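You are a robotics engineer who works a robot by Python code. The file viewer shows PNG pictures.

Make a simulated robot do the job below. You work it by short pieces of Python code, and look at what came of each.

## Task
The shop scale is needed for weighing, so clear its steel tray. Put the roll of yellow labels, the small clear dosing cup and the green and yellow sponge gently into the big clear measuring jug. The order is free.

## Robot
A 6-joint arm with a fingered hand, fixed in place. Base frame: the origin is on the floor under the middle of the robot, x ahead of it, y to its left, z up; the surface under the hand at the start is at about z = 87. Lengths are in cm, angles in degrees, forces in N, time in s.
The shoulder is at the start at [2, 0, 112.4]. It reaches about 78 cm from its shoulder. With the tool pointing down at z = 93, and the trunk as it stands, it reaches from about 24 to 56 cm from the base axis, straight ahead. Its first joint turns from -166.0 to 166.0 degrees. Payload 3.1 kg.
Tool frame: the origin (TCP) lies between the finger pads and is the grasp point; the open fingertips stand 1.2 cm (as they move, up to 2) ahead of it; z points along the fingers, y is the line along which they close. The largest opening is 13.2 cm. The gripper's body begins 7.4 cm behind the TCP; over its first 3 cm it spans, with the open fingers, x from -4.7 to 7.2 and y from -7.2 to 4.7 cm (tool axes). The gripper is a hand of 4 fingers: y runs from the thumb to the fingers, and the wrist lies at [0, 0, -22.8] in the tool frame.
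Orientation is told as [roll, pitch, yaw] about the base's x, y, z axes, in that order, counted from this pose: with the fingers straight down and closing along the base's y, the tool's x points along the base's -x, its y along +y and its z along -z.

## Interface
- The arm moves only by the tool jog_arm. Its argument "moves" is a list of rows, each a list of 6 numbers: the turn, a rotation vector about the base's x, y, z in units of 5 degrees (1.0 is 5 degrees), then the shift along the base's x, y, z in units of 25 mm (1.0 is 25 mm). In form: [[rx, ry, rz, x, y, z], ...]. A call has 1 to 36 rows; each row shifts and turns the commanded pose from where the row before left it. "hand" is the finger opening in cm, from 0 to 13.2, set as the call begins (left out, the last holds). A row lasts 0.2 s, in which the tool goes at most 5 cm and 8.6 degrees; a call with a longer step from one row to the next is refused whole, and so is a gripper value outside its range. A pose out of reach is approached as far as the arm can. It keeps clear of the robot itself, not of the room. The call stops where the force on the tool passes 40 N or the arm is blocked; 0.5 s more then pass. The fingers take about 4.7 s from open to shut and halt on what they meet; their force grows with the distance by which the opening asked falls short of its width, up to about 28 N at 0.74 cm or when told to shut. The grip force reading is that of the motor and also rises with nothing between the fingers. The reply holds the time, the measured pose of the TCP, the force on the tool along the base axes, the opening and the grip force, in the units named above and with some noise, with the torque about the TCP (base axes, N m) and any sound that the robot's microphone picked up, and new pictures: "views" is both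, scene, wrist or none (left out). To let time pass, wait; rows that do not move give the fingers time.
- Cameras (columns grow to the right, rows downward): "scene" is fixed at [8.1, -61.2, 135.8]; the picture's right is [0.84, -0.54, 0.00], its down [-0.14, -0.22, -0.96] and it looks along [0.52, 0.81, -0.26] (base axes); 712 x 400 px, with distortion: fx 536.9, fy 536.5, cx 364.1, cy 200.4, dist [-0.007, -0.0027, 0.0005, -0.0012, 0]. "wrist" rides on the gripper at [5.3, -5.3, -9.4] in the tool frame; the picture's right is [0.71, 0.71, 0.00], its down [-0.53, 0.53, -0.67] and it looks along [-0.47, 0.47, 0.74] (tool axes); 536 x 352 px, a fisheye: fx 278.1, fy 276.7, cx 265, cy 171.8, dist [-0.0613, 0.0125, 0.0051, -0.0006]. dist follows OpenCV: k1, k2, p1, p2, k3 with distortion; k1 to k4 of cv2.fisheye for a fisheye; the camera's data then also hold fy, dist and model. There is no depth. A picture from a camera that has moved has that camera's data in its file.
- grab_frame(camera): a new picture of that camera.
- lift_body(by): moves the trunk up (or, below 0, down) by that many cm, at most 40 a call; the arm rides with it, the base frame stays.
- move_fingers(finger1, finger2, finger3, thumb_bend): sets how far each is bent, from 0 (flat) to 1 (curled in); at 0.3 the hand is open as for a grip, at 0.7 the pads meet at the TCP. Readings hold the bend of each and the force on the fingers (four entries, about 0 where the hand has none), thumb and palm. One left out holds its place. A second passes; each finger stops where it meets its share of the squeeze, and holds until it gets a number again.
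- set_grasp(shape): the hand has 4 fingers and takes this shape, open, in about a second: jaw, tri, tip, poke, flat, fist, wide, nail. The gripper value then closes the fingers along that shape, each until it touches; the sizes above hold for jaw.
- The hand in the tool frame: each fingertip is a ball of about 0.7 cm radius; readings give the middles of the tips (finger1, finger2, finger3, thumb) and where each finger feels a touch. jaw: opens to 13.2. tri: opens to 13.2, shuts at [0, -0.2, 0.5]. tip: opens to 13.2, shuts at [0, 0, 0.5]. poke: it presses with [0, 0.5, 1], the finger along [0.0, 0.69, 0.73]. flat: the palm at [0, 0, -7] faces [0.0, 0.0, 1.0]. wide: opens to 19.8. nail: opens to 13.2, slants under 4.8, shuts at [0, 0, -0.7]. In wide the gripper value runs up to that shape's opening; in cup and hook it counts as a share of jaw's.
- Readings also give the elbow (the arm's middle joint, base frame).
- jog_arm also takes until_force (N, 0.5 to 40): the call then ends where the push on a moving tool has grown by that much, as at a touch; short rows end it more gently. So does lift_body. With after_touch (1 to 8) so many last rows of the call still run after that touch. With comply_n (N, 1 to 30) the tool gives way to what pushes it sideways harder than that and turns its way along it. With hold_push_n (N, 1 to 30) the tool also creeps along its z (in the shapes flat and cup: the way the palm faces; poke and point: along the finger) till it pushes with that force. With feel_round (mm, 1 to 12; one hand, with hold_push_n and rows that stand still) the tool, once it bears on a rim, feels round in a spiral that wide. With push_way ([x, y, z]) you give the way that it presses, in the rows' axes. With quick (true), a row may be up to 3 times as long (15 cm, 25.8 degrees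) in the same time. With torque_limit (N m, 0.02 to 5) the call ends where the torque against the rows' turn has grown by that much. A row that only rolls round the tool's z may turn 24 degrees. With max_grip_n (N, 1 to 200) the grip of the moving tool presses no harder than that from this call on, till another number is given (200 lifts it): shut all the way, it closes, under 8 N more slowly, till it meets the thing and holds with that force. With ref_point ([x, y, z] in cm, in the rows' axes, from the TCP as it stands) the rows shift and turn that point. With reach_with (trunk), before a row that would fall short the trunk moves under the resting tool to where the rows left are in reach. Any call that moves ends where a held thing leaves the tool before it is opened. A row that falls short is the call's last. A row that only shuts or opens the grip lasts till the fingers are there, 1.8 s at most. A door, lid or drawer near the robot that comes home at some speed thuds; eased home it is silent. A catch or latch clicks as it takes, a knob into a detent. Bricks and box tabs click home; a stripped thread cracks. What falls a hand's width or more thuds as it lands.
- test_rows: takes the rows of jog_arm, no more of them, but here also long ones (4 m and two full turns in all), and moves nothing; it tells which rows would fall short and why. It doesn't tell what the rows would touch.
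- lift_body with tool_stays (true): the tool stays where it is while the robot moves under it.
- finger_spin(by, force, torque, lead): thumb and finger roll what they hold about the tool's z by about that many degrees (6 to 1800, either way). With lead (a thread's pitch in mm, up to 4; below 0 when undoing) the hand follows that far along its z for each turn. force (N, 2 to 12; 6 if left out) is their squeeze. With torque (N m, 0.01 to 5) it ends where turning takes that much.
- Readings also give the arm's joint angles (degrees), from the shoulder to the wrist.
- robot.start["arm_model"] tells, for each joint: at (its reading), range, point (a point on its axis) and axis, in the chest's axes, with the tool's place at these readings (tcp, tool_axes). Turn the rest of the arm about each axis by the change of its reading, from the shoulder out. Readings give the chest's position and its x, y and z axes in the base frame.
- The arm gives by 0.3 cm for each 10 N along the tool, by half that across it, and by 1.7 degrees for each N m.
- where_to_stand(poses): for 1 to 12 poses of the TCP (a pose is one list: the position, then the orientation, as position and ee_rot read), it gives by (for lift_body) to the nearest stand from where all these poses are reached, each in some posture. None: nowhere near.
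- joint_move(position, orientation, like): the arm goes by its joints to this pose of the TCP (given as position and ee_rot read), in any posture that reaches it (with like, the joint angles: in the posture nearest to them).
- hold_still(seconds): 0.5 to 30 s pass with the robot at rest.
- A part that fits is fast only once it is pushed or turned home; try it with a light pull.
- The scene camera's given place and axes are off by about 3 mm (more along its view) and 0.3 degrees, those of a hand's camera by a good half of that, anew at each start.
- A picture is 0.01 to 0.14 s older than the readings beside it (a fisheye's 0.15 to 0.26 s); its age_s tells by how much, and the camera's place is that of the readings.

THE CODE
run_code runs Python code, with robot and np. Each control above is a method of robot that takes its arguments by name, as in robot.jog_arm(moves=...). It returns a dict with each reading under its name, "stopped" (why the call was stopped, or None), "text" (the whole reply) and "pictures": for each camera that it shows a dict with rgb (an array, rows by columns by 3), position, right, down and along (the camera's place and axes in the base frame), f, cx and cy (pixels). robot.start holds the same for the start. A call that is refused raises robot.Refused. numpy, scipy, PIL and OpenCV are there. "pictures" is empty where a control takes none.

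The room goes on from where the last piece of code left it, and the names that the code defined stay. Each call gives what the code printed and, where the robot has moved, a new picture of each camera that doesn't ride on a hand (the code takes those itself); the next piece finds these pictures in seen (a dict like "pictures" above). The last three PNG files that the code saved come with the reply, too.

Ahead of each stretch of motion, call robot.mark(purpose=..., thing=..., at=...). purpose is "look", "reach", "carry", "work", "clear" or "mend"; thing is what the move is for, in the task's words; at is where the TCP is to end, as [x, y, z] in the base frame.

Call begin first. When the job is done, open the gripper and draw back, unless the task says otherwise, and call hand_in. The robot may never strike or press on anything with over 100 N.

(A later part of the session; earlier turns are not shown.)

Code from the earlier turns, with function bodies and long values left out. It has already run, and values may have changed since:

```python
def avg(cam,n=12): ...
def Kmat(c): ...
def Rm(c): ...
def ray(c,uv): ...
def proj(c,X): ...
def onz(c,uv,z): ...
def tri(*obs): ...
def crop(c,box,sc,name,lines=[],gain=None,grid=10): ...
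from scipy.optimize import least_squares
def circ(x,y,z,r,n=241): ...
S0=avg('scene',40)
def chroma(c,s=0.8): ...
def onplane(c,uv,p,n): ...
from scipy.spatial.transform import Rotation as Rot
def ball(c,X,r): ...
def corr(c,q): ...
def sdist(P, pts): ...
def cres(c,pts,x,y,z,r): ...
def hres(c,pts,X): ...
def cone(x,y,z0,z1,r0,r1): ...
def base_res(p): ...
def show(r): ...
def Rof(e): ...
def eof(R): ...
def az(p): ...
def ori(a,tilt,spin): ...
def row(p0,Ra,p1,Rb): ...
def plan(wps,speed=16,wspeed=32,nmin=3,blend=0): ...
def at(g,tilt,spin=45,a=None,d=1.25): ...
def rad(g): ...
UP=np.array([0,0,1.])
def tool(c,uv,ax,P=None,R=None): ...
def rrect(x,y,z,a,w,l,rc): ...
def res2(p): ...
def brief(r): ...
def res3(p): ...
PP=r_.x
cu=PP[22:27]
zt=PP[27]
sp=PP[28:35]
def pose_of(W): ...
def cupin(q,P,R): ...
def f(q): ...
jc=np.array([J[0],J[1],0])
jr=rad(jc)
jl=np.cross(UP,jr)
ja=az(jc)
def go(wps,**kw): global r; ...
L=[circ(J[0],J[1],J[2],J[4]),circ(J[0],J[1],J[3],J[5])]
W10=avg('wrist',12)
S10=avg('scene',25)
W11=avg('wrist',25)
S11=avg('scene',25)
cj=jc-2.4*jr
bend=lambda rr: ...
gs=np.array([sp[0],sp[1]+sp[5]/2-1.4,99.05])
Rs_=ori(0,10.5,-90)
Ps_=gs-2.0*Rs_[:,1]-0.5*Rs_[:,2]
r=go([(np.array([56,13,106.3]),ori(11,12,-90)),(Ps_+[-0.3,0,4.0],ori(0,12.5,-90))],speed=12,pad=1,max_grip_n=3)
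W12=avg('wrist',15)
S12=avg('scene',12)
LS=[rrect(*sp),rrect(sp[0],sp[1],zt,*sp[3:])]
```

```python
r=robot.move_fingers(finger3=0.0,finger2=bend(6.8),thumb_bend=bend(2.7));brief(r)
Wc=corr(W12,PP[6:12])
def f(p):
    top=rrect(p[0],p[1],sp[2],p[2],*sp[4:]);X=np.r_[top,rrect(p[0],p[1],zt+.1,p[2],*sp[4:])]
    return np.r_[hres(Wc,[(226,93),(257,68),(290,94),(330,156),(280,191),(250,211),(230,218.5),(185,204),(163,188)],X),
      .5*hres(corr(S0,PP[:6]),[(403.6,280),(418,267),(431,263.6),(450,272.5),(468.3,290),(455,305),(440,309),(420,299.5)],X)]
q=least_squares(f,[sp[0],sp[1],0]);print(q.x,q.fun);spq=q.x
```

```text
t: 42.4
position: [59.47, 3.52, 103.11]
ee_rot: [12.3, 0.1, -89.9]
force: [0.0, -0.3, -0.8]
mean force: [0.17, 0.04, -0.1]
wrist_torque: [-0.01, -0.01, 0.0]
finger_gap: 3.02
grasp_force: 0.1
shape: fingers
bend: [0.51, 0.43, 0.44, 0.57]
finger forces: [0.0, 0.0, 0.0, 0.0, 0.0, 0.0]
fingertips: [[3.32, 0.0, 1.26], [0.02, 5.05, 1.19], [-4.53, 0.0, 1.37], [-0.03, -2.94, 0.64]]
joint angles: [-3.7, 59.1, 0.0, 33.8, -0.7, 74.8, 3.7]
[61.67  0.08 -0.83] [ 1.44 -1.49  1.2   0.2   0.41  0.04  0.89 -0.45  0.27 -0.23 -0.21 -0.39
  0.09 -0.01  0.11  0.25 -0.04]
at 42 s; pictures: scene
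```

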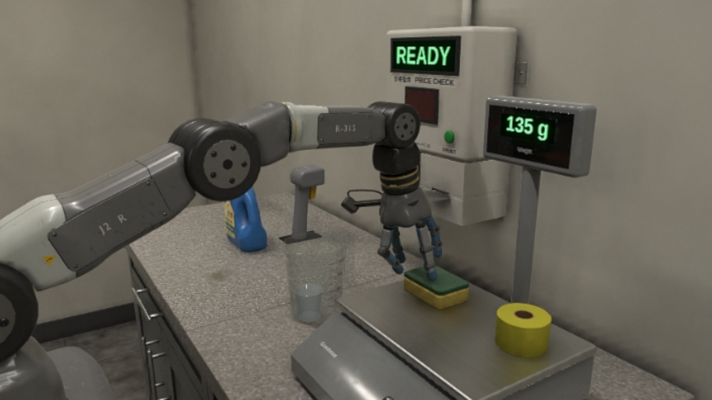

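```python
from scipy.optimize import minimize
def chain(pts,ax,sg):
    P=np.concatenate([np.linspace(pts[i],pts[i+1],12) for i in range(len(pts)-1)]);X=np.zeros((len(P),3));X[:,ax]=sg*P[:,0];X[:,2]=P[:,1];return X
def straight(rr): return np.array([[3.4,-7.3],[rr,-7.3+np.sqrt(8.8**2-(rr-3.4)**2)]])
def bent(rr,th=False):
    k=[.7,1.7,2.5,3.45,4.5,6.05,7.22]
    return np.array([[3.4,-7.3],[np.interp(rr,k,[3.7,4.45,4.95,5.45,5.9,6.35,6.0]),np.interp(rr,k,[-2.85,-2.95,-3.1,-3.35,-3.6,-4,-3.8])],[rr+np.interp(rr,k,[.9,.6,.45,.3,.15,0,-.3] if th else [1.35,1.35,1.3,1.2,1.05,.35,-.35]),-.8 if th else -.55],[rr,.52]])
def rin(z): return 4.78+(5.71-4.78)*(z-87.25)/14.35
def clr(X,rb):
    # clearance of balls (jug frame: x radial) to wall/rim/handle
    rho=np.hypot(X[:,0],X[:,1]);z=X[:,2];zz=np.minimum(z,101.55)
    d=np.hypot(np.maximum(np.abs(rho-rin(zz)-.1),0),z-zz)-.1-rb
    return d
def inside(X,rb):
    rho=np.hypot(X[:,0],X[:,1]);z=X[:,2];return np.where(z<101.55,rin(z)-rho-rb,clr(X,rb))
def boxpts(w=6.56,t=3.1,l=9.51): return np.array([[a*t/2,b*w/2,c*l/2] for a in(-1,1) for b in(-1,1) for c in np.linspace(-1,1,3)])
for a,dg in [(1.0,13),(1.5,11.8),(2.15,11.8)]:
  for zb in (87.5,88.5,89.5):
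    def ev(q):
        s0,w0,tau,roll,yaw=q
        Q=Rot.from_euler('xz',[roll,yaw],degrees=True).as_matrix();C=np.array([s0,w0,zb+4.755+abs(np.sin(np.radians(roll)))*3.28])
        R=Q@ori(-dg,tau,-90);pin=C+Q@[0,0,4.755-1.3];P=pin+a*R[:,0]-1.35*R[:,2]
        F=lambda X:X@R.T+P
        return np.array([inside(F(chain(straight(3.95-a),0,1)),.68).min(),inside(F(chain(straight(3.95+a+.3),0,-1)),.68).min(),
           inside(F(chain(bent(2.6,True),1,-1)),.7).min(),clr(F(chain(straight(10.4),1,1)),.7).min(),inside(boxpts()@Q.T+C,0).min()+.2,s0-1.55-.1+.2])
    o=minimize(lambda x:-x[5],[1.8,0,15,0,0,0],constraints={'type':'ineq','fun':lambda x:ev(x[:5])-x[5]},bounds=[(0,3),(-2,2),(8,30),(-8,8),(-15,15),(-2,2)],method='SLSQP')
    print(a,zb,o.x,ev(o.x[:5]))
```

```text
1.0 87.5 [ 1.67  0.05 14.52  3.61  2.3   0.22] [0.22 0.22 0.51 1.38 0.22 0.22]
1.0 88.5 [ 1.72 -0.01 14.89  3.57  0.57  0.27] [0.27 0.27 0.59 2.34 0.27 0.27]
1.0 89.5 [ 1.77 -0.04 14.96  3.52  0.22  0.32] [0.32 0.32 0.7  3.26 0.32 0.32]
1.5 87.5 [ 1.68  0.01 11.02  3.23  0.41  0.23] [0.23 0.23 0.58 1.38 0.23 0.23]
1.5 88.5 [ 1.73 -0.   15.03  3.2   0.63  0.28] [0.28 0.28 0.44 2.39 0.28 0.28]
1.5 89.5 [ 1.77 -0.03 14.99  3.14  0.2   0.32] [0.32 0.32 0.55 3.3  0.32 0.32]
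2.15 87.5 [ 1.68 -0.02 12.85  3.44  0.    0.23] [0.23 0.23 0.23 1.5  0.23 0.23]
2.15 88.5 [ 1.73 -0.04 13.5   3.13  0.    0.28] [0.28 0.28 0.28 2.41 0.28 0.28]
2.15 89.5 [ 1.79 -0.05 14.32  2.93  0.08  0.34] [0.34 0.34 0.34 3.36 0.34 0.34]
at 42 s; pictures: none, as the robot has not moved
```

```python
gs=np.array([spq[0]+.05,spq[1]+sp[5]/2-1.3,99.05]);Rs_=ori(-0.6,10,0)
Ps_=gs+2.15*Rs_[:,0]-1.25*Rs_[:,2]
robot.mark(purpose='reach',thing='green and yellow sponge',at=[float(v) for v in Ps_])
r=robot.set_grasp(shape='flat');brief(r)
```

```text
t: 43.3
position: [59.47, 3.52, 103.11]
ee_rot: [12.3, 0.1, -89.9]
force: [0.0, 0.0, 0.0]
wrist_torque: [-0.01, -0.03, -0.01]
finger_gap: 0.0
grasp_force: 0.1
shape: flat
bend: [0.58, 0.55, 0.59, 0.81]
finger forces: [0.1, 0.0, 0.1, 0.1, 0.1, 0.0]
fingertips: [[1.92, -0.05, 1.27], [0.04, 2.48, 1.39], [-1.82, -0.07, 1.29], [-0.08, 1.92, -0.38]]
joint angles: [-3.7, 59.1, 0.0, 33.8, -0.7, 74.8, 3.7]
at 43 s; pictures: scene
```

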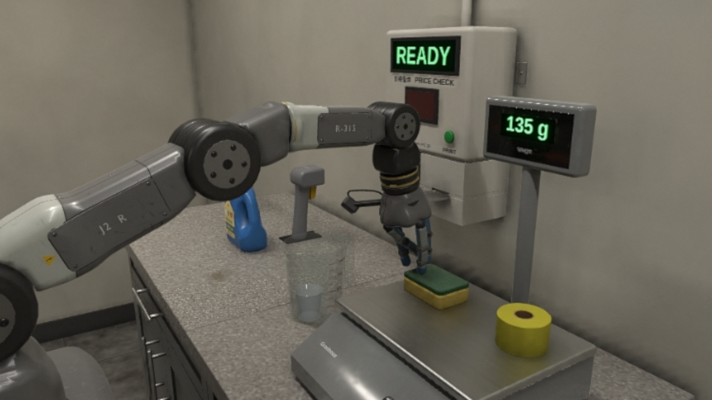

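```python
r=robot.move_fingers(finger2=0.0,thumb_bend=0.0);brief(r)
r=go([(Ps_+[-0.75,0,3.4],ori(-0.6,10.5,0))],speed=8,wspeed=38,max_grip_n=200)
```

```text
t: 44.6
position: [59.47, 3.52, 103.11]
ee_rot: [12.3, 0.1, -89.9]
force: [-0.5, -0.7, -0.1]
mean force: [-0.36, 0.1, -0.1]
wrist_torque: [0.0, -0.01, -0.02]
finger_gap: 0.76
grasp_force: 0.1
shape: fingers
bend: [0.58, 0.51, 0.59, 0.92]
finger forces: [0.0, 0.1, 0.0, 0.0, 0.1, 0.0]
fingertips: [[1.79, -0.02, 1.29], [0.07, 3.23, 1.39], [-1.82, -0.07, 1.29], [-0.01, 0.73, 0.15]]
joint angles: [-3.7, 59.1, 0.0, 33.8, -0.7, 74.8, 3.7]
t: 48.2
position: [58.57, 3.48, 103.3]
ee_rot: [0.4, -10.2, -0.9]
force: [-0.2, -0.4, 0.7]
wrist_torque: [0.0, 0.01, 0.04]
finger_gap: 9.07
grasp_force: 0.1
shape: fingers
bend: [0.58, 0.0, 0.59, 0.22]
finger forces: [0.0, 0.0, 0.0, 0.0, 0.1, 0.0]
fingertips: [[1.79, -0.02, 1.29], [-0.01, 9.91, -1.14], [-1.82, -0.07, 1.29], [-0.08, -10.03, -1.39]]
joint angles: [-3.6, 58.7, 0.0, 33.8, -0.3, 77.1, -85.5]
aim [ 58.64   3.56 103.31] [  0.  -10.5  -0.6]
at 48 s; pictures: scene
```

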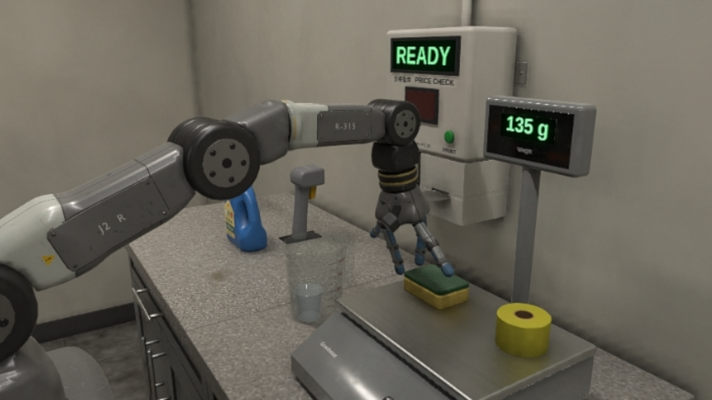

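```python
r=robot.move_fingers(finger3=0.0);brief(r)
W13=avg('wrist',12)
LS=[rrect(spq[0],spq[1],sp[2],spq[2],*sp[4:]),rrect(spq[0],spq[1],zt,spq[2],*sp[4:])]
crop(corr(W13,PP[6:12]),(40,0,400,260),3,'b.png',LS,grid=20)
def tipsw(r): return np.array([np.array(r['position'])+Rof(r['ee_rot'])@t for t in r['fingertips']])
print(tipsw(r))
```

```text
t: 49.4
position: [58.56, 3.49, 103.32]
ee_rot: [0.5, -10.3, -1.1]
force: [-0.5, -0.7, 0.1]
mean force: [0.01, 0.04, -0.15]
wrist_torque: [0.02, 0.01, 0.01]
finger_gap: 9.14
grasp_force: 0.1
shape: fingers
bend: [0.58, 0.0, 0.34, 0.2]
finger forces: [0.1, 0.1, 0.0, 0.0, 0.0, 0.0]
fingertips: [[1.79, -0.02, 1.29], [0.01, 10.0, -1.28], [-6.42, -0.06, 0.98], [-0.08, -10.03, -1.39]]
joint angles: [-3.6, 58.6, 0.0, 33.9, -0.3, 77.1, -85.4]
[[ 57.03   3.51 101.73]
 [ 58.5   13.48 104.66]
 [ 65.05   3.31 103.5 ]
 [ 58.21  -6.55 104.62]]
at 49 s; pictures: scene, b.png
```

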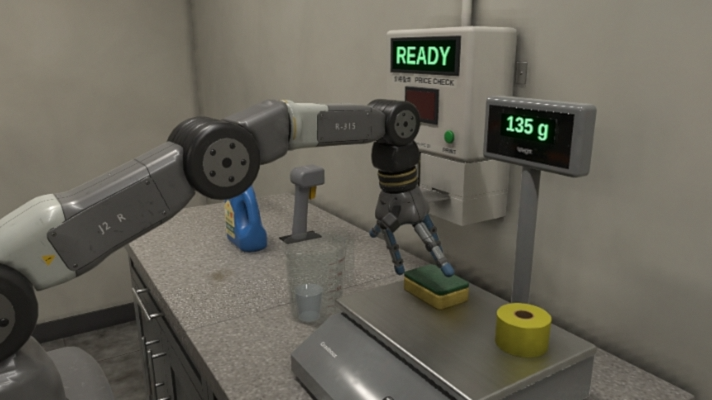

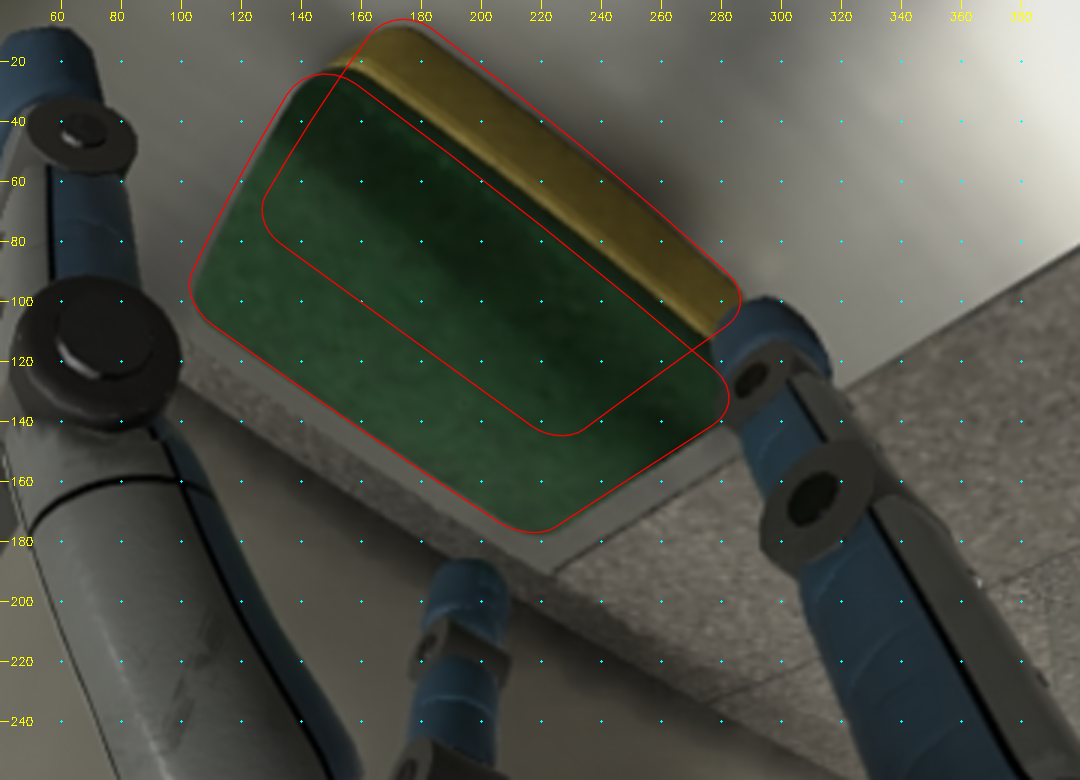

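```python
Rs_=ori(-0.6,9.5,0);b1=np.array([58.47-0.72,3.55,98.27]);Ps_=b1-Rs_@[1.79,0,1.29]
r=go([(Ps_+[-0.5,0,0.7],ori(-0.6,9.7,0)),(Ps_,Rs_)],speed=4,max_grip_n=5)
print(tipsw(r))
r=robot.move_fingers(finger3=0.70);brief(r);print(tipsw(r))
W13=avg('wrist',8)
crop(corr(W13,PP[6:12]),(40,0,400,260),3,'b.png',LS,grid=20)
```

```text
t: 51.1
position: [59.24, 3.45, 99.97]
ee_rot: [-0.3, -9.6, -0.3]
force: [0.1, 0.2, -0.2]
wrist_torque: [-0.05, 0.01, -0.01]
finger_gap: 8.81
grasp_force: 0.1
shape: fingers
bend: [0.58, 0.0, 0.2, 0.1]
finger forces: [0.1, 0.0, 0.0, 0.0, 0.0, 0.0]
fingertips: [[1.79, -0.02, 1.29], [0.07, 10.19, -1.58], [-8.23, 0.03, 0.1], [-0.04, -9.79, -1.23]]
joint angles: [-3.9, 64.4, 0.0, 29.9, -1.0, 76.1, -85.6]
aim [59.3   3.53 99.84] [ 0.  -9.5 -0.6]
[[ 57.69   3.43  98.4 ]
 [ 58.97  13.65 101.46]
 [ 67.37   3.44 101.24]
 [ 59.01  -6.33 101.24]]
t: 52.4
position: [59.22, 3.41, 99.97]
ee_rot: [-0.3, -9.6, -0.3]
force: [0.0, -0.1, -0.1]
mean force: [0.24, 0.14, -0.11]
wrist_torque: [0.02, -0.01, 0.01]
finger_gap: 8.88
grasp_force: 0.1
shape: fingers
bend: [0.58, 0.0, 0.31, 0.02]
finger forces: [0.0, 0.0, 0.0, 0.1, 0.0, 0.1]
fingertips: [[1.79, -0.02, 1.29], [0.07, 10.19, -1.58], [-7.2, -0.04, 0.56], [-0.03, -9.79, -1.29]]
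joint angles: [-3.8, 64.0, 0.0, 30.7, -1.0, 75.7, -85.7]
[[ 57.67   3.39  98.4 ]
 [ 58.95  13.61 101.46]
 [ 66.41   3.33 100.62]
 [ 58.97  -6.37 101.3 ]]
at 52 s; pictures: scene, b.png
```

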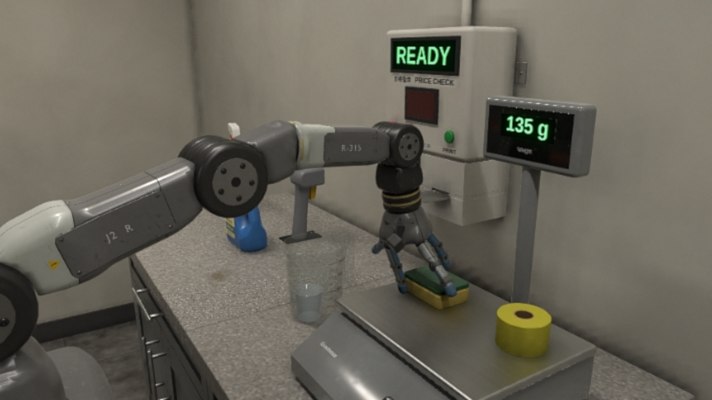

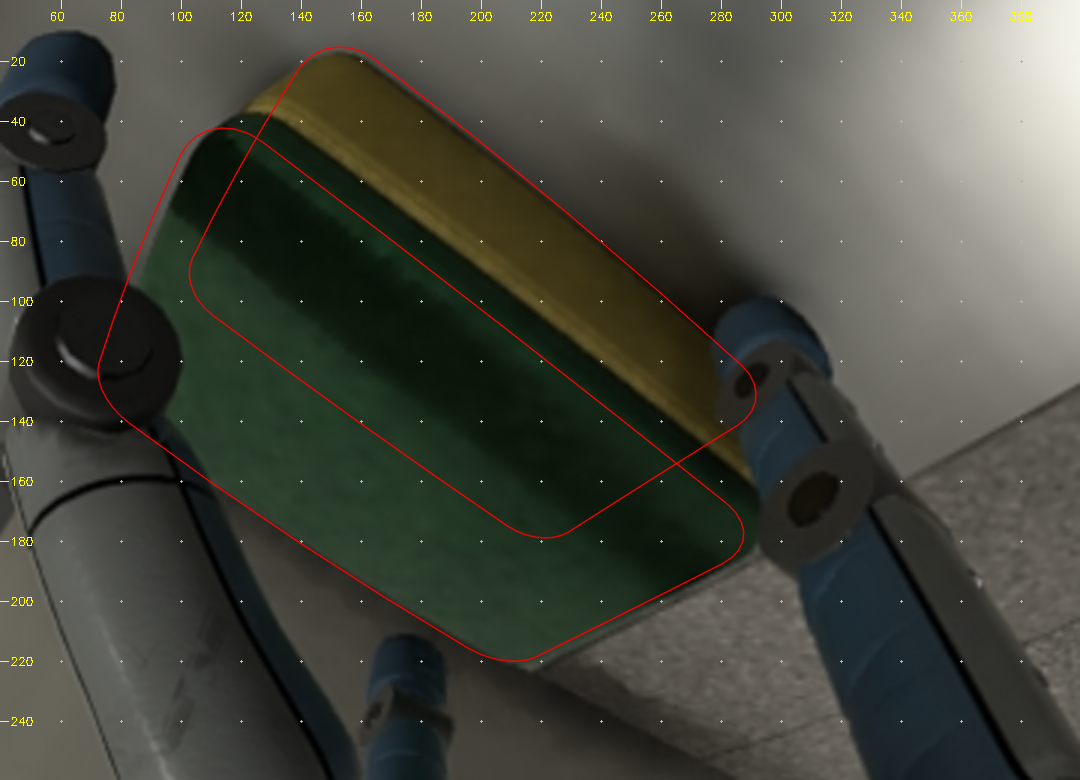

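```python
r=robot.jog_arm(moves=[[0,0,0,0.02,0.02,-0.075]]+[[0]*6]*7);brief(r);print(tipsw(r))
W13=avg('wrist',8);S13=avg('scene',8)
crop(corr(W13,PP[6:12]),(40,0,400,260),3,'b.png',LS,grid=20)
crop(corr(S13,PP[:6]),(370,190,520,330),6,'a.png',gain=(0.5,99.5))
```

```text
t: 54.3
position: [59.3, 3.53, 99.8]
ee_rot: [-0.3, -9.6, -0.3]
force: [1.1, 0.8, 2.5]
mean force: [-0.6, -0.01, 1.98]
wrist_torque: [0.0, 0.01, 0.01]
finger_gap: 8.79
grasp_force: 0.9
shape: fingers
bend: [0.58, 0.0, 0.39, 0.02]
finger forces: [1.0, 0.0, 0.0, 0.0, 0.0, 0.1]
fingertips: [[1.71, 0.0, 1.3], [0.07, 10.19, -1.58], [-5.53, 0.01, 1.09], [-0.03, -9.79, -1.29]]
touch: [[2.08, 0.23, 1.86], -, -, -]
joint angles: [-3.9, 64.6, 0.0, 29.9, -1.0, 75.9, -85.6]
[[ 57.83   3.53  98.23]
 [ 59.03  13.73 101.29]
 [ 64.93   3.5   99.65]
 [ 59.05  -6.25 101.13]]
at 54 s; pictures: scene, b.png, a.png
```

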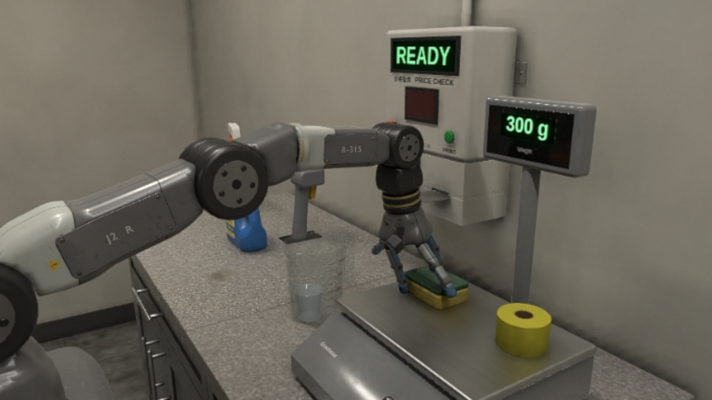

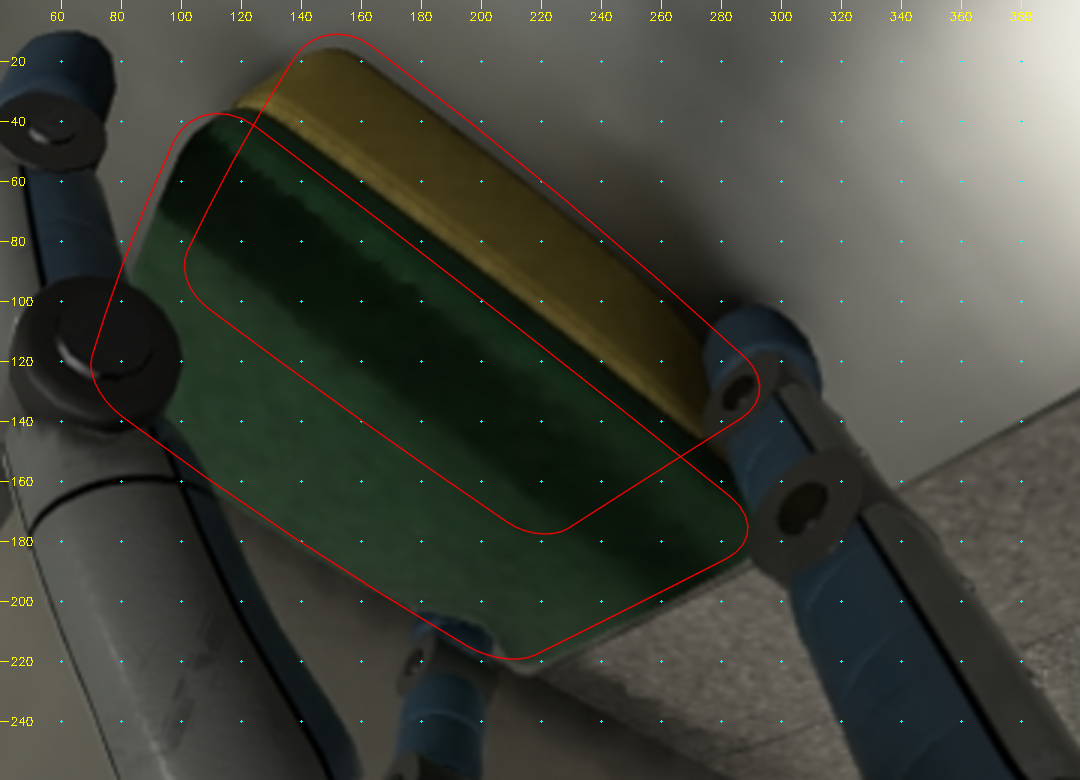

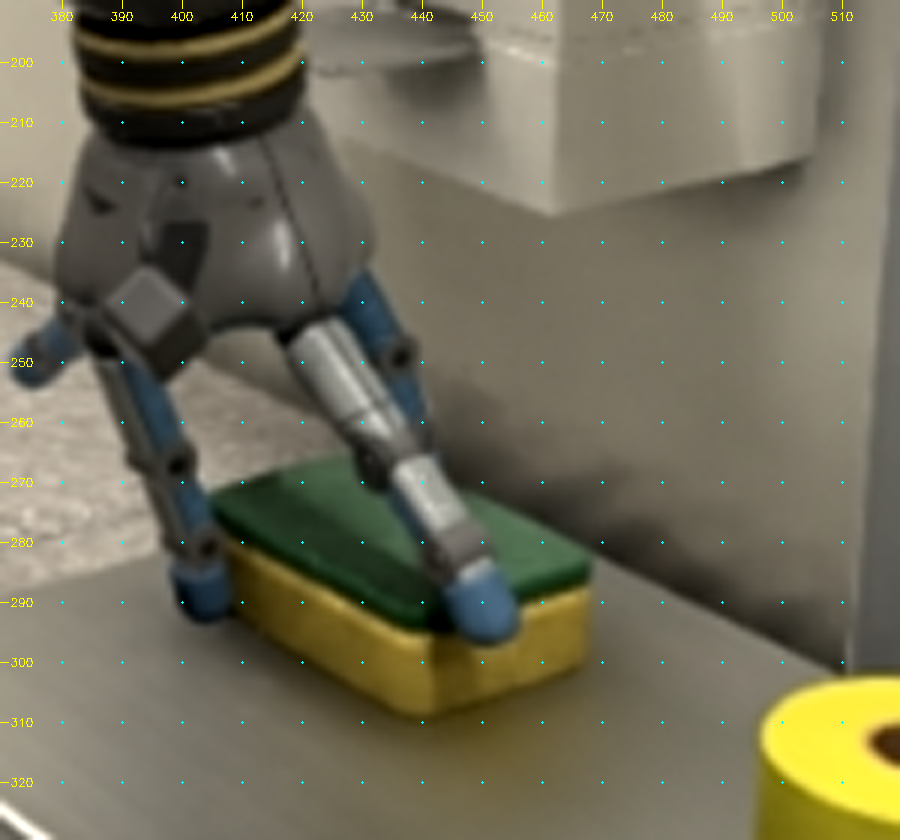

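```python
r=robot.move_fingers(finger3=0.445);brief(r);print(tipsw(r))
W13=avg('wrist',8);S13=avg('scene',8)
crop(corr(W13,PP[6:12]),(40,0,400,260),3,'b.png',LS,grid=20)
crop(corr(S13,PP[:6]),(370,190,520,330),6,'a.png',gain=(0.5,99.5))
```

```text
t: 55.3
position: [59.28, 3.53, 99.78]
ee_rot: [-0.3, -9.6, -0.3]
force: [-0.2, -0.8, 1.4]
mean force: [-0.26, -0.04, 1.24]
wrist_torque: [-0.01, 0.05, -0.01]
finger_gap: 8.78
grasp_force: 0.1
shape: fingers
bend: [0.59, 0.0, 0.36, 0.02]
finger forces: [1.1, 0.1, 0.1, 0.0, 0.0, 0.0]
fingertips: [[1.6, -0.02, 1.3], [0.07, 10.19, -1.58], [-6.05, -0.01, 0.96], [-0.03, -9.79, -1.29]]
touch: [[2.08, 0.28, 1.86], -, -, -]
joint angles: [-3.9, 64.6, 0.0, 29.8, -1.0, 76.0, -85.6]
[[ 57.92   3.51  98.23]
 [ 59.01  13.73 101.27]
 [ 65.41   3.48  99.84]
 [ 59.03  -6.25 101.11]]
at 55 s; pictures: scene, b.png, a.png
```

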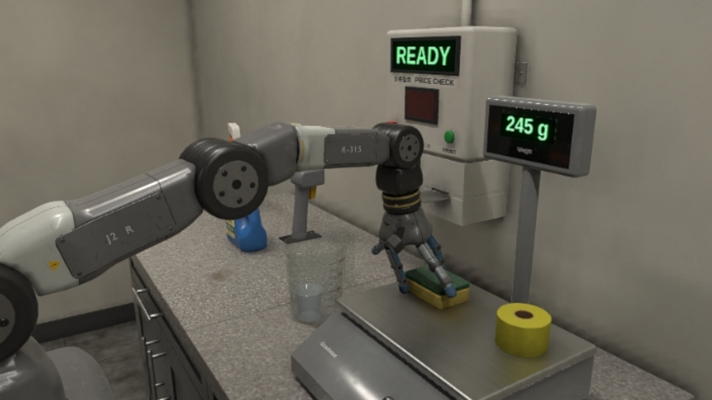

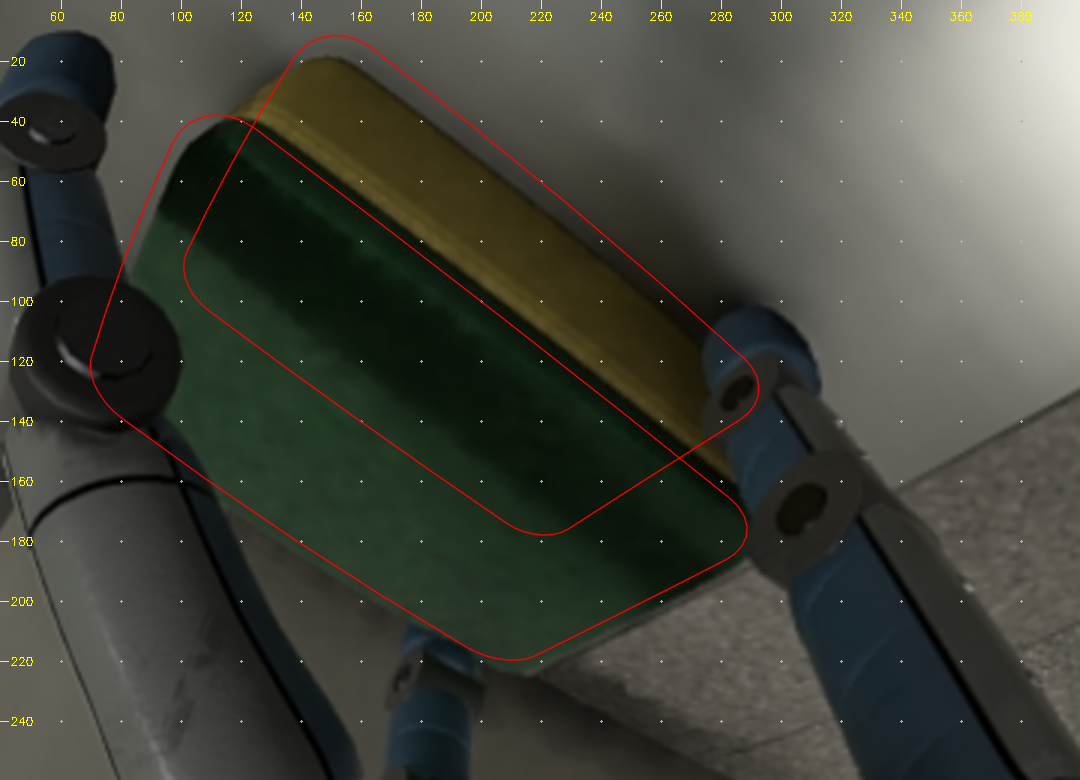

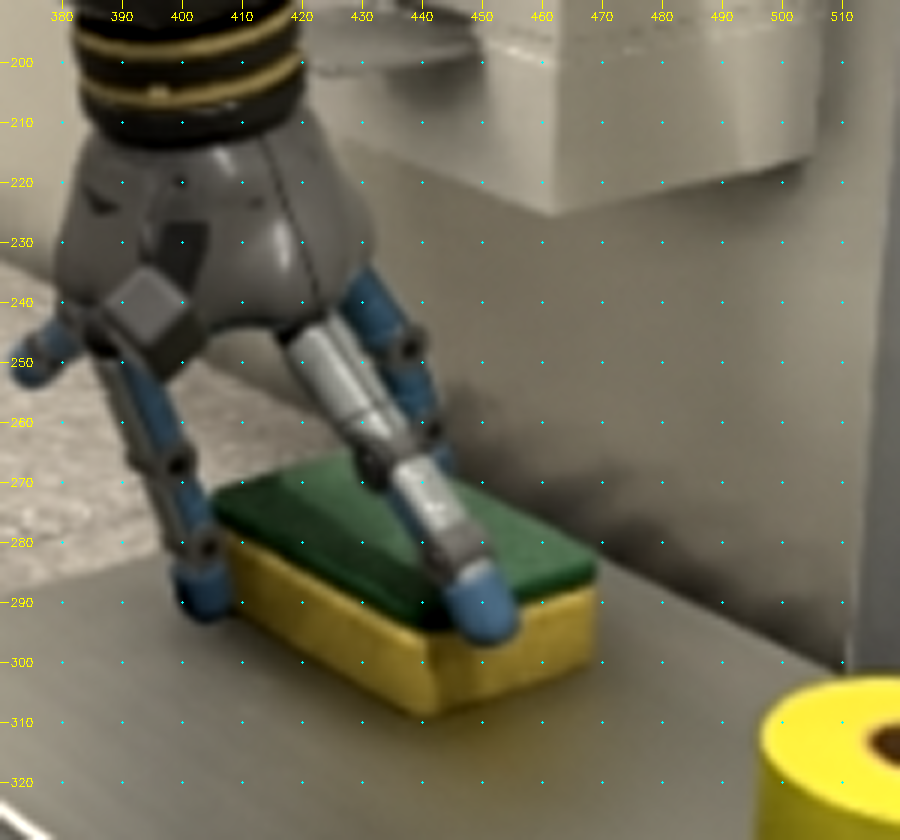

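```python
r=robot.move_fingers(finger3=0.52);brief(r);print(tipsw(r))
r=robot.jog_arm(moves=[[0,0,0,0,0,0.05]]+[[0]*6]*5);brief(r);print(tipsw(r))
W13=avg('wrist',8);S13=avg('scene',8)
crop(corr(W13,PP[6:12]),(40,0,400,260),3,'b.png',LS,grid=20)
crop(corr(S13,PP[:6]),(370,190,520,330),6,'a.png',gain=(0.5,99.5))
```

```text
t: 56.2
position: [59.3, 3.53, 99.78]
ee_rot: [-0.3, -9.6, -0.3]
force: [0.3, -0.4, 1.3]
mean force: [-0.01, -0.11, 1.1]
wrist_torque: [-0.03, -0.01, -0.02]
finger_gap: 8.81
grasp_force: 0.0
shape: fingers
bend: [0.59, 0.0, 0.38, 0.02]
finger forces: [0.8, 0.1, 0.0, 0.0, 0.0, 0.0]
fingertips: [[1.6, -0.02, 1.3], [0.07, 10.19, -1.58], [-5.9, -0.01, 1.07], [-0.03, -9.79, -1.29]]
touch: [[2.11, 0.25, 1.86], -, -, -]
joint angles: [-3.9, 64.6, 0.0, 29.9, -1.0, 75.9, -85.6]
[[ 57.94   3.51  98.23]
 [ 59.03  13.73 101.27]
 [ 65.3    3.48  99.71]
 [ 59.05  -6.25 101.11]]
t: 57.5
position: [59.43, 3.59, 99.93]
ee_rot: [-0.3, -9.6, -0.3]
force: [0.5, 0.2, 0.0]
mean force: [-0.13, 0.0, -0.08]
wrist_torque: [0.0, 0.01, 0.01]
finger_gap: 8.82
grasp_force: 0.1
shape: fingers
bend: [0.59, 0.0, 0.38, 0.02]
finger forces: [0.0, 0.1, 0.0, 0.1, 0.0, 0.0]
fingertips: [[1.76, -0.1, 1.24], [0.07, 10.19, -1.58], [-5.75, -0.08, 0.98], [-0.03, -9.79, -1.29]]
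joint angles: [-3.9, 64.6, 0.0, 29.4, -1.0, 76.3, -85.5]
[[ 57.9    3.49  98.41]
 [ 59.16  13.79 101.42]
 [ 65.26   3.47  99.92]
 [ 59.18  -6.19 101.26]]
at 58 s; pictures: scene, b.png, a.png
```

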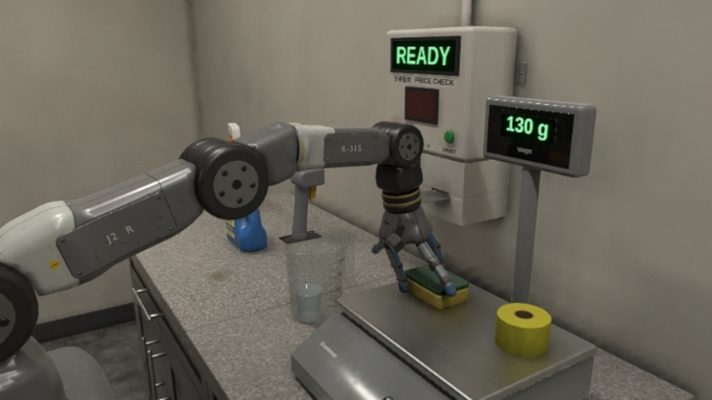

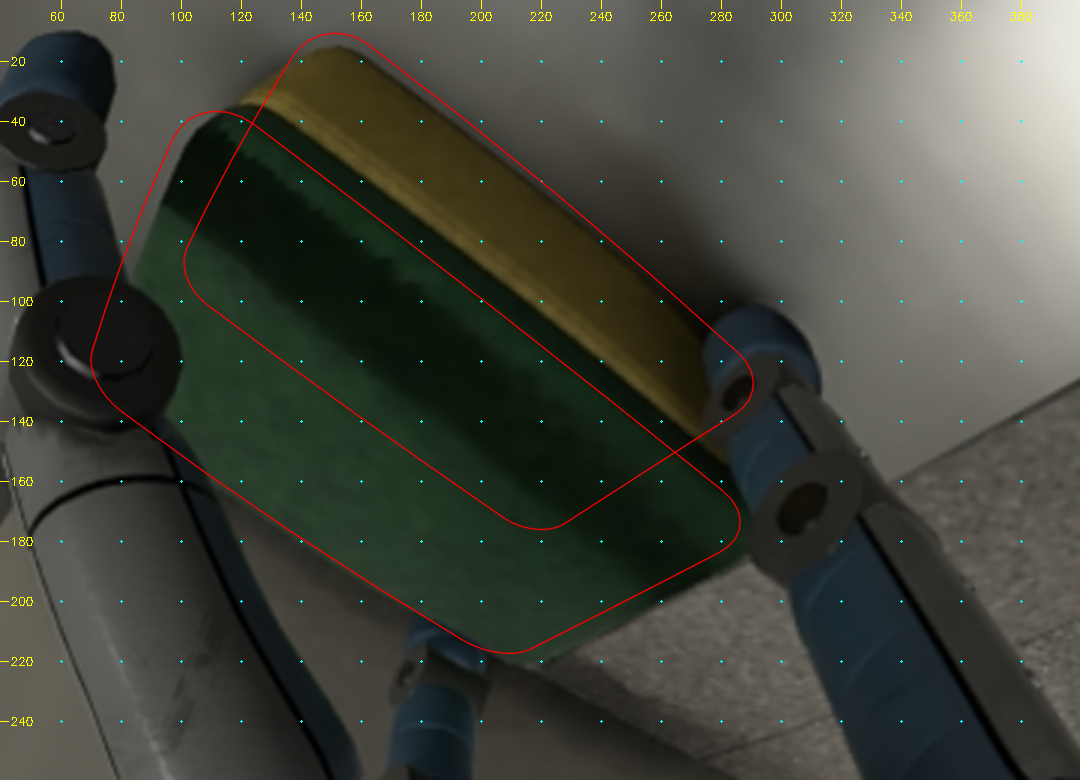

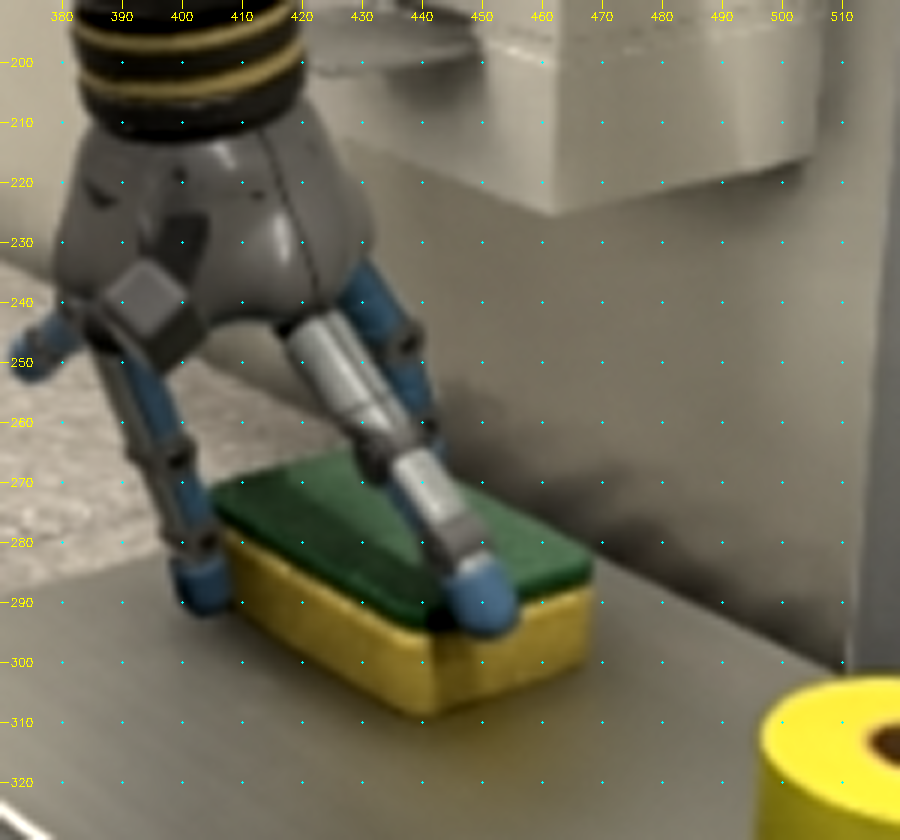

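```python
robot.mark(purpose='carry',thing='green and yellow sponge',at=[52.3,25.6,97.3])
r=go([(np.array([58.2,3.3,104.8]),ori(0,10,0))],speed=4.5,pad=1);print(tipsw(r))
W13=avg('wrist',8);S13=avg('scene',8)
crop(corr(W13,PP[6:12]),(40,0,400,260),3,'b.png',grid=20)
crop(corr(S13,PP[:6]),(370,170,520,330),6,'a.png',gain=(0.5,99.5))
```

```text
t: 59.4
position: [58.02, 3.23, 104.68]
ee_rot: [0.0, -9.9, 0.1]
force: [0.1, -0.7, -0.4]
wrist_torque: [0.04, 0.01, 0.02]
finger_gap: 8.82
grasp_force: 0.1
shape: fingers
bend: [0.58, 0.0, 0.38, 0.02]
finger forces: [0.1, 0.1, 0.0, 0.0, 0.1, 0.0]
fingertips: [[1.76, -0.1, 1.24], [0.07, 10.19, -1.58], [-5.75, -0.08, 0.98], [-0.03, -9.79, -1.29]]
joint angles: [-3.5, 57.6, 0.0, 32.9, -0.5, 79.6, -86.5]
aim [ 58.2   3.3 104.8] [  0. -10.   0.]
[[ 56.5    3.13 103.16]
 [ 57.66  13.42 106.22]
 [ 63.85   3.16 104.7 ]
 [ 57.84  -6.56 105.96]]
at 59 s; pictures: scene, b.png, a.png
```

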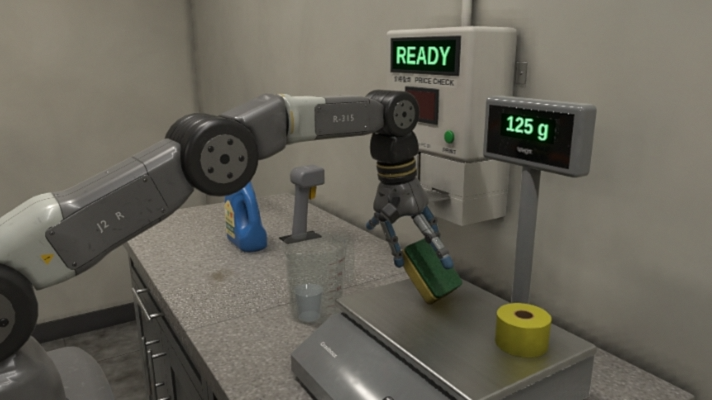

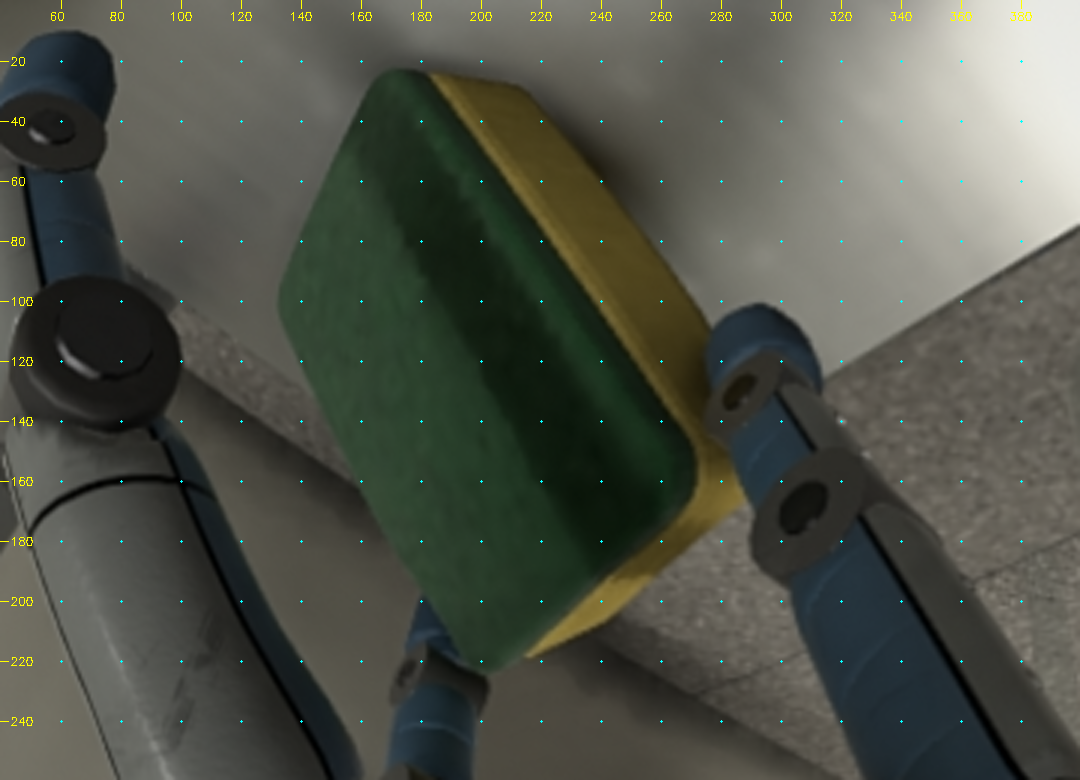

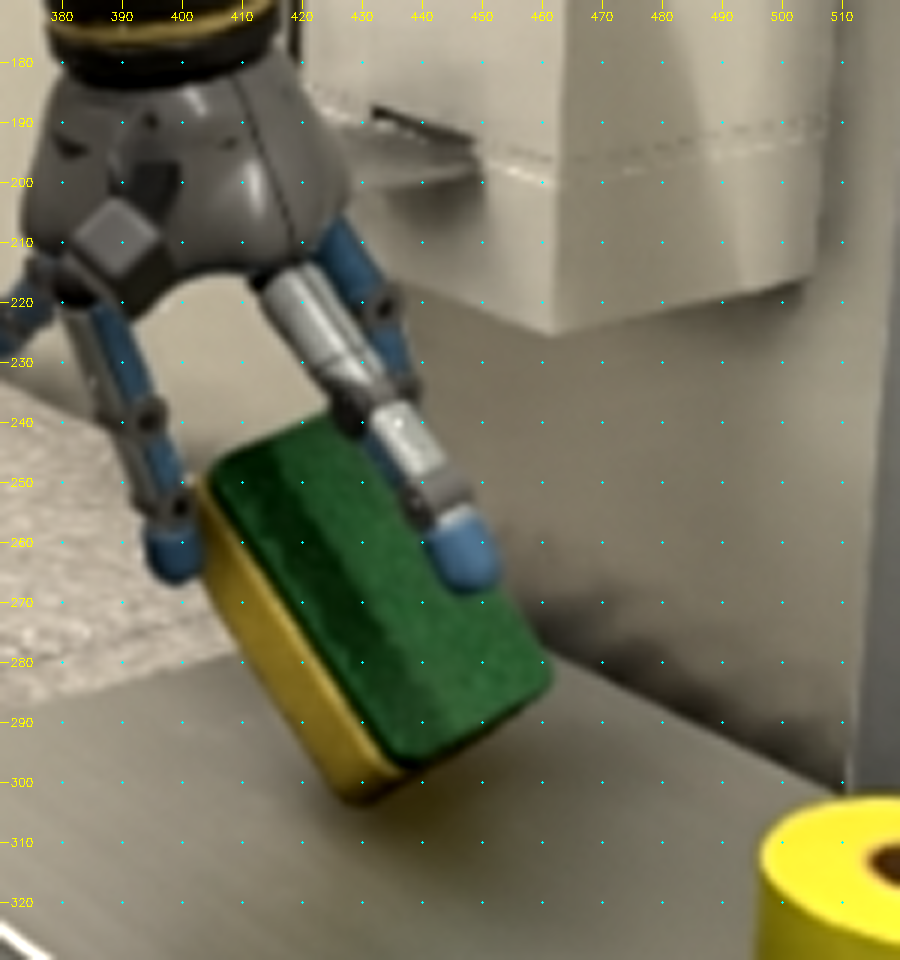

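```python
r=go([(np.array([57.2,3.3,108.3]),ori(1,10.5,-8))],speed=4,pad=1);print(tipsw(r))
W13=avg('wrist',8);S13=avg('scene',8)
crop(corr(W13,PP[6:12]),(40,0,400,260),3,'b.png',grid=20)
crop(corr(S13,PP[:6]),(350,150,500,320),6,'a.png',gain=(0.5,99.5))
```

```text
t: 61.1
position: [57.33, 3.31, 108.31]
ee_rot: [1.4, -10.4, -7.1]
force: [0.4, 0.6, 0.6]
wrist_torque: [0.0, -0.02, -0.02]
finger_gap: 8.79
grasp_force: 0.0
shape: fingers
bend: [0.58, 0.0, 0.38, 0.02]
finger forces: [0.0, 0.0, 0.0, 0.0, 0.0, 0.0]
fingertips: [[1.76, -0.1, 1.24], [0.07, 10.19, -1.58], [-5.75, -0.08, 0.98], [-0.03, -9.79, -1.29]]
joint angles: [-3.6, 54.1, 0.0, 32.2, -0.5, 83.0, -79.5]
aim [ 57.2   3.3 108.3] [  1.48 -10.4   -7.13]
[[ 55.83   3.43 106.77]
 [ 58.19  13.43 110.1 ]
 [ 63.11   2.53 108.38]
 [ 55.96  -6.41 109.35]]
at 61 s; pictures: scene, b.png, a.png
```

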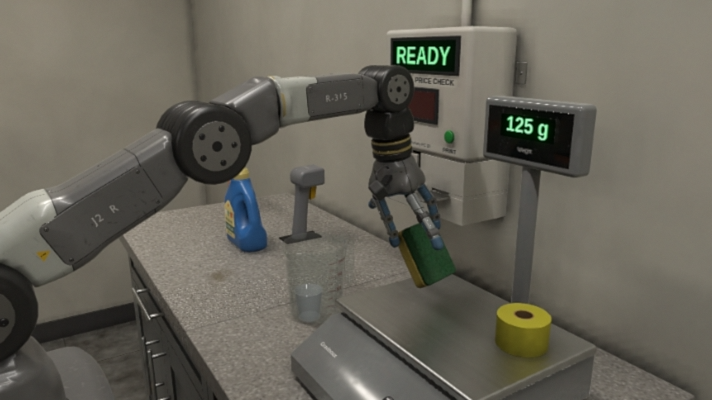

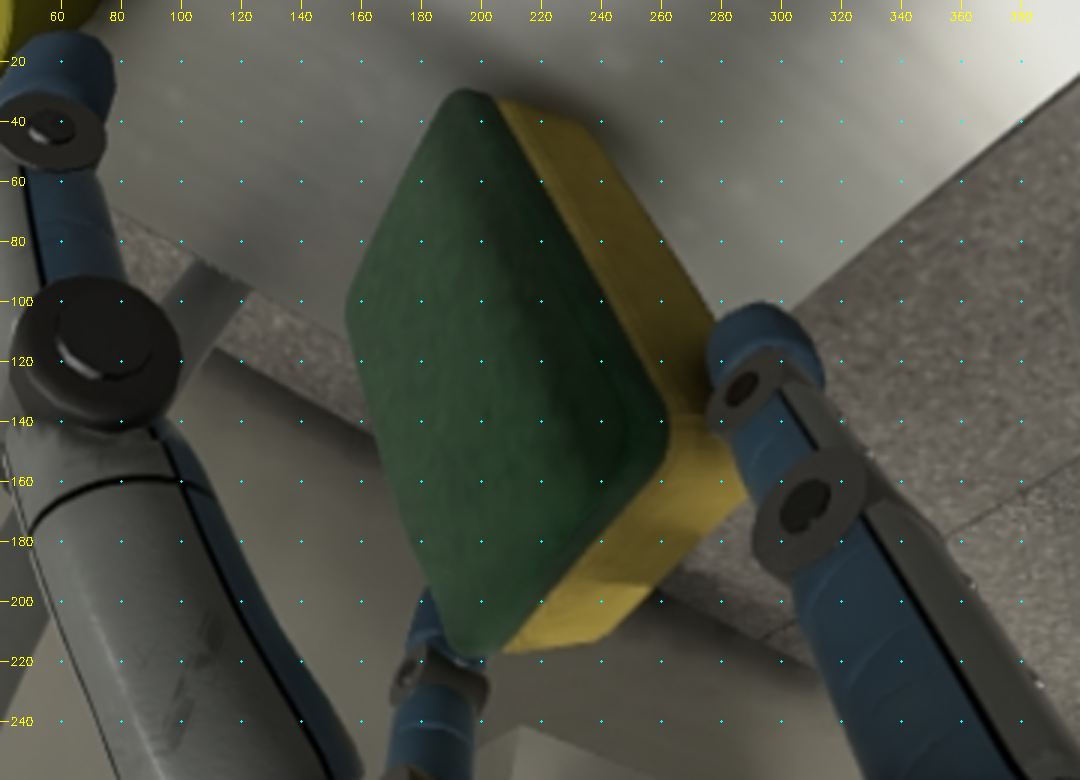

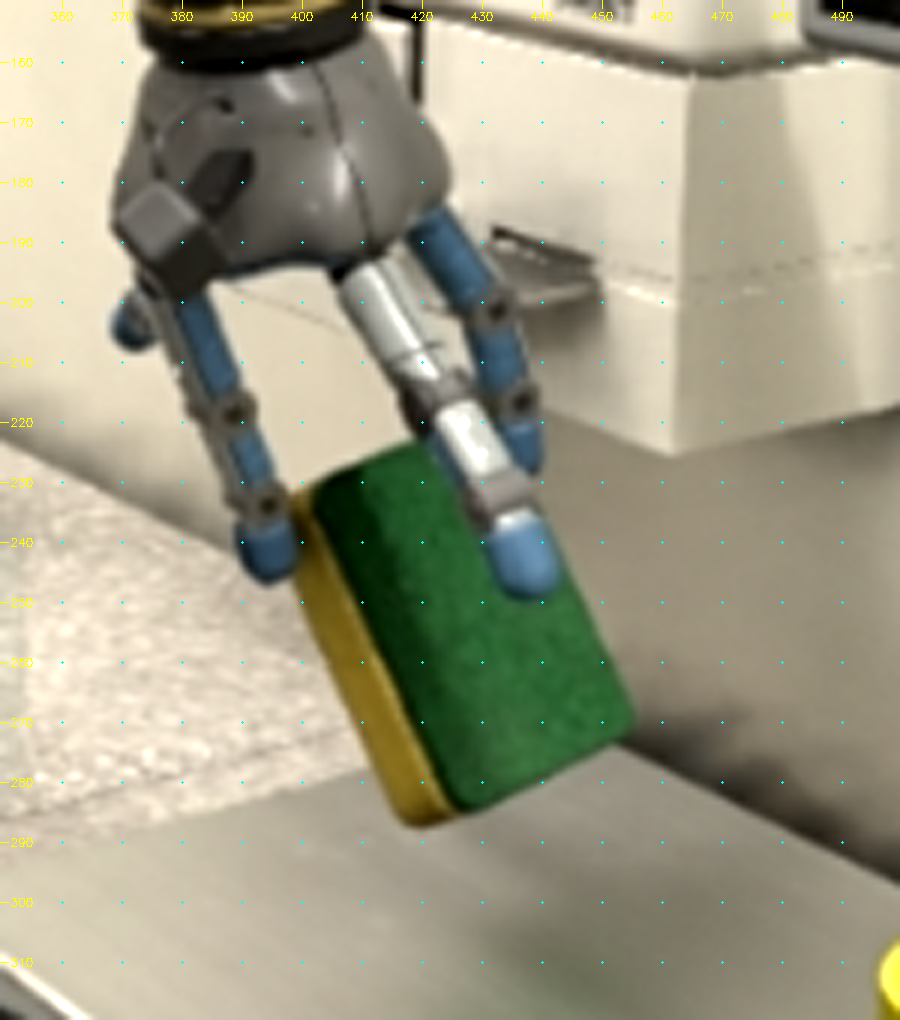

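```python
Wc=corr(W11,PP[6:12])
q=least_squares(lambda p:cres(Wc,[(176.5,22),(185,42),(210,52),(235,43),(247.5,20),(242,0)],p[0],p[1],92.95,cu[4]),cj[:2]);cupj=np.r_[q.x,0];print(cupj,q.fun,(cupj-jc)@jr,(cupj-jc)@jl)
PIN=np.array([-2.0,-0.09,1.11])
def spose(s,w,z,tau,roll=2,yaw=0,dg=12):
    R=Rot.from_euler('xz',[roll,ja+yaw],degrees=True).as_matrix()@ori(-dg,tau,-90)
    return jc+s*jr+w*jl+z*UP-R@PIN,R
r=go([(np.array([55.8,13,112.0]),ori(12,15,-50)),spose(1.7,0,111.5,20,roll=0)],speed=10,pad=2)
W14=avg('wrist',20);S14=avg('scene',20);r14=r
crop(corr(W14,PP[6:12]),(80,0,380,260),4,'b.png',L,grid=20)
crop(corr(S14,PP[:6]),(250,130,380,330),5,'a.png',L,gain=(0.5,99.5))
```

```text
[49.34 21.99  0.  ] [ 0.44 -0.04 -0.45  0.21  0.58 -0.42] -2.7784357536338216 0.1147628526549131
t: 65.1
position: [52.6, 25.82, 112.68]
ee_rot: [20.2, -0.2, -77.3]
force: [0.8, -0.4, -0.3]
mean force: [0.07, 0.12, -0.27]
wrist_torque: [-0.01, 0.01, -0.03]
finger_gap: 8.82
grasp_force: 0.0
shape: fingers
bend: [0.58, 0.0, 0.38, 0.02]
finger forces: [0.1, 0.0, 0.1, 0.0, 0.0, 0.1]
fingertips: [[1.84, -0.03, 1.35], [0.07, 10.19, -1.58], [-5.75, -0.08, 0.98], [-0.03, -9.79, -1.29]]
joint angles: [-29.2, 46.5, 0.0, 39.3, -6.0, 74.8, 17.2]
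aim [ 52.72  25.65 112.57] [ 20.     0.   -77.22]
at 65 s; pictures: scene, b.png, a.png
```

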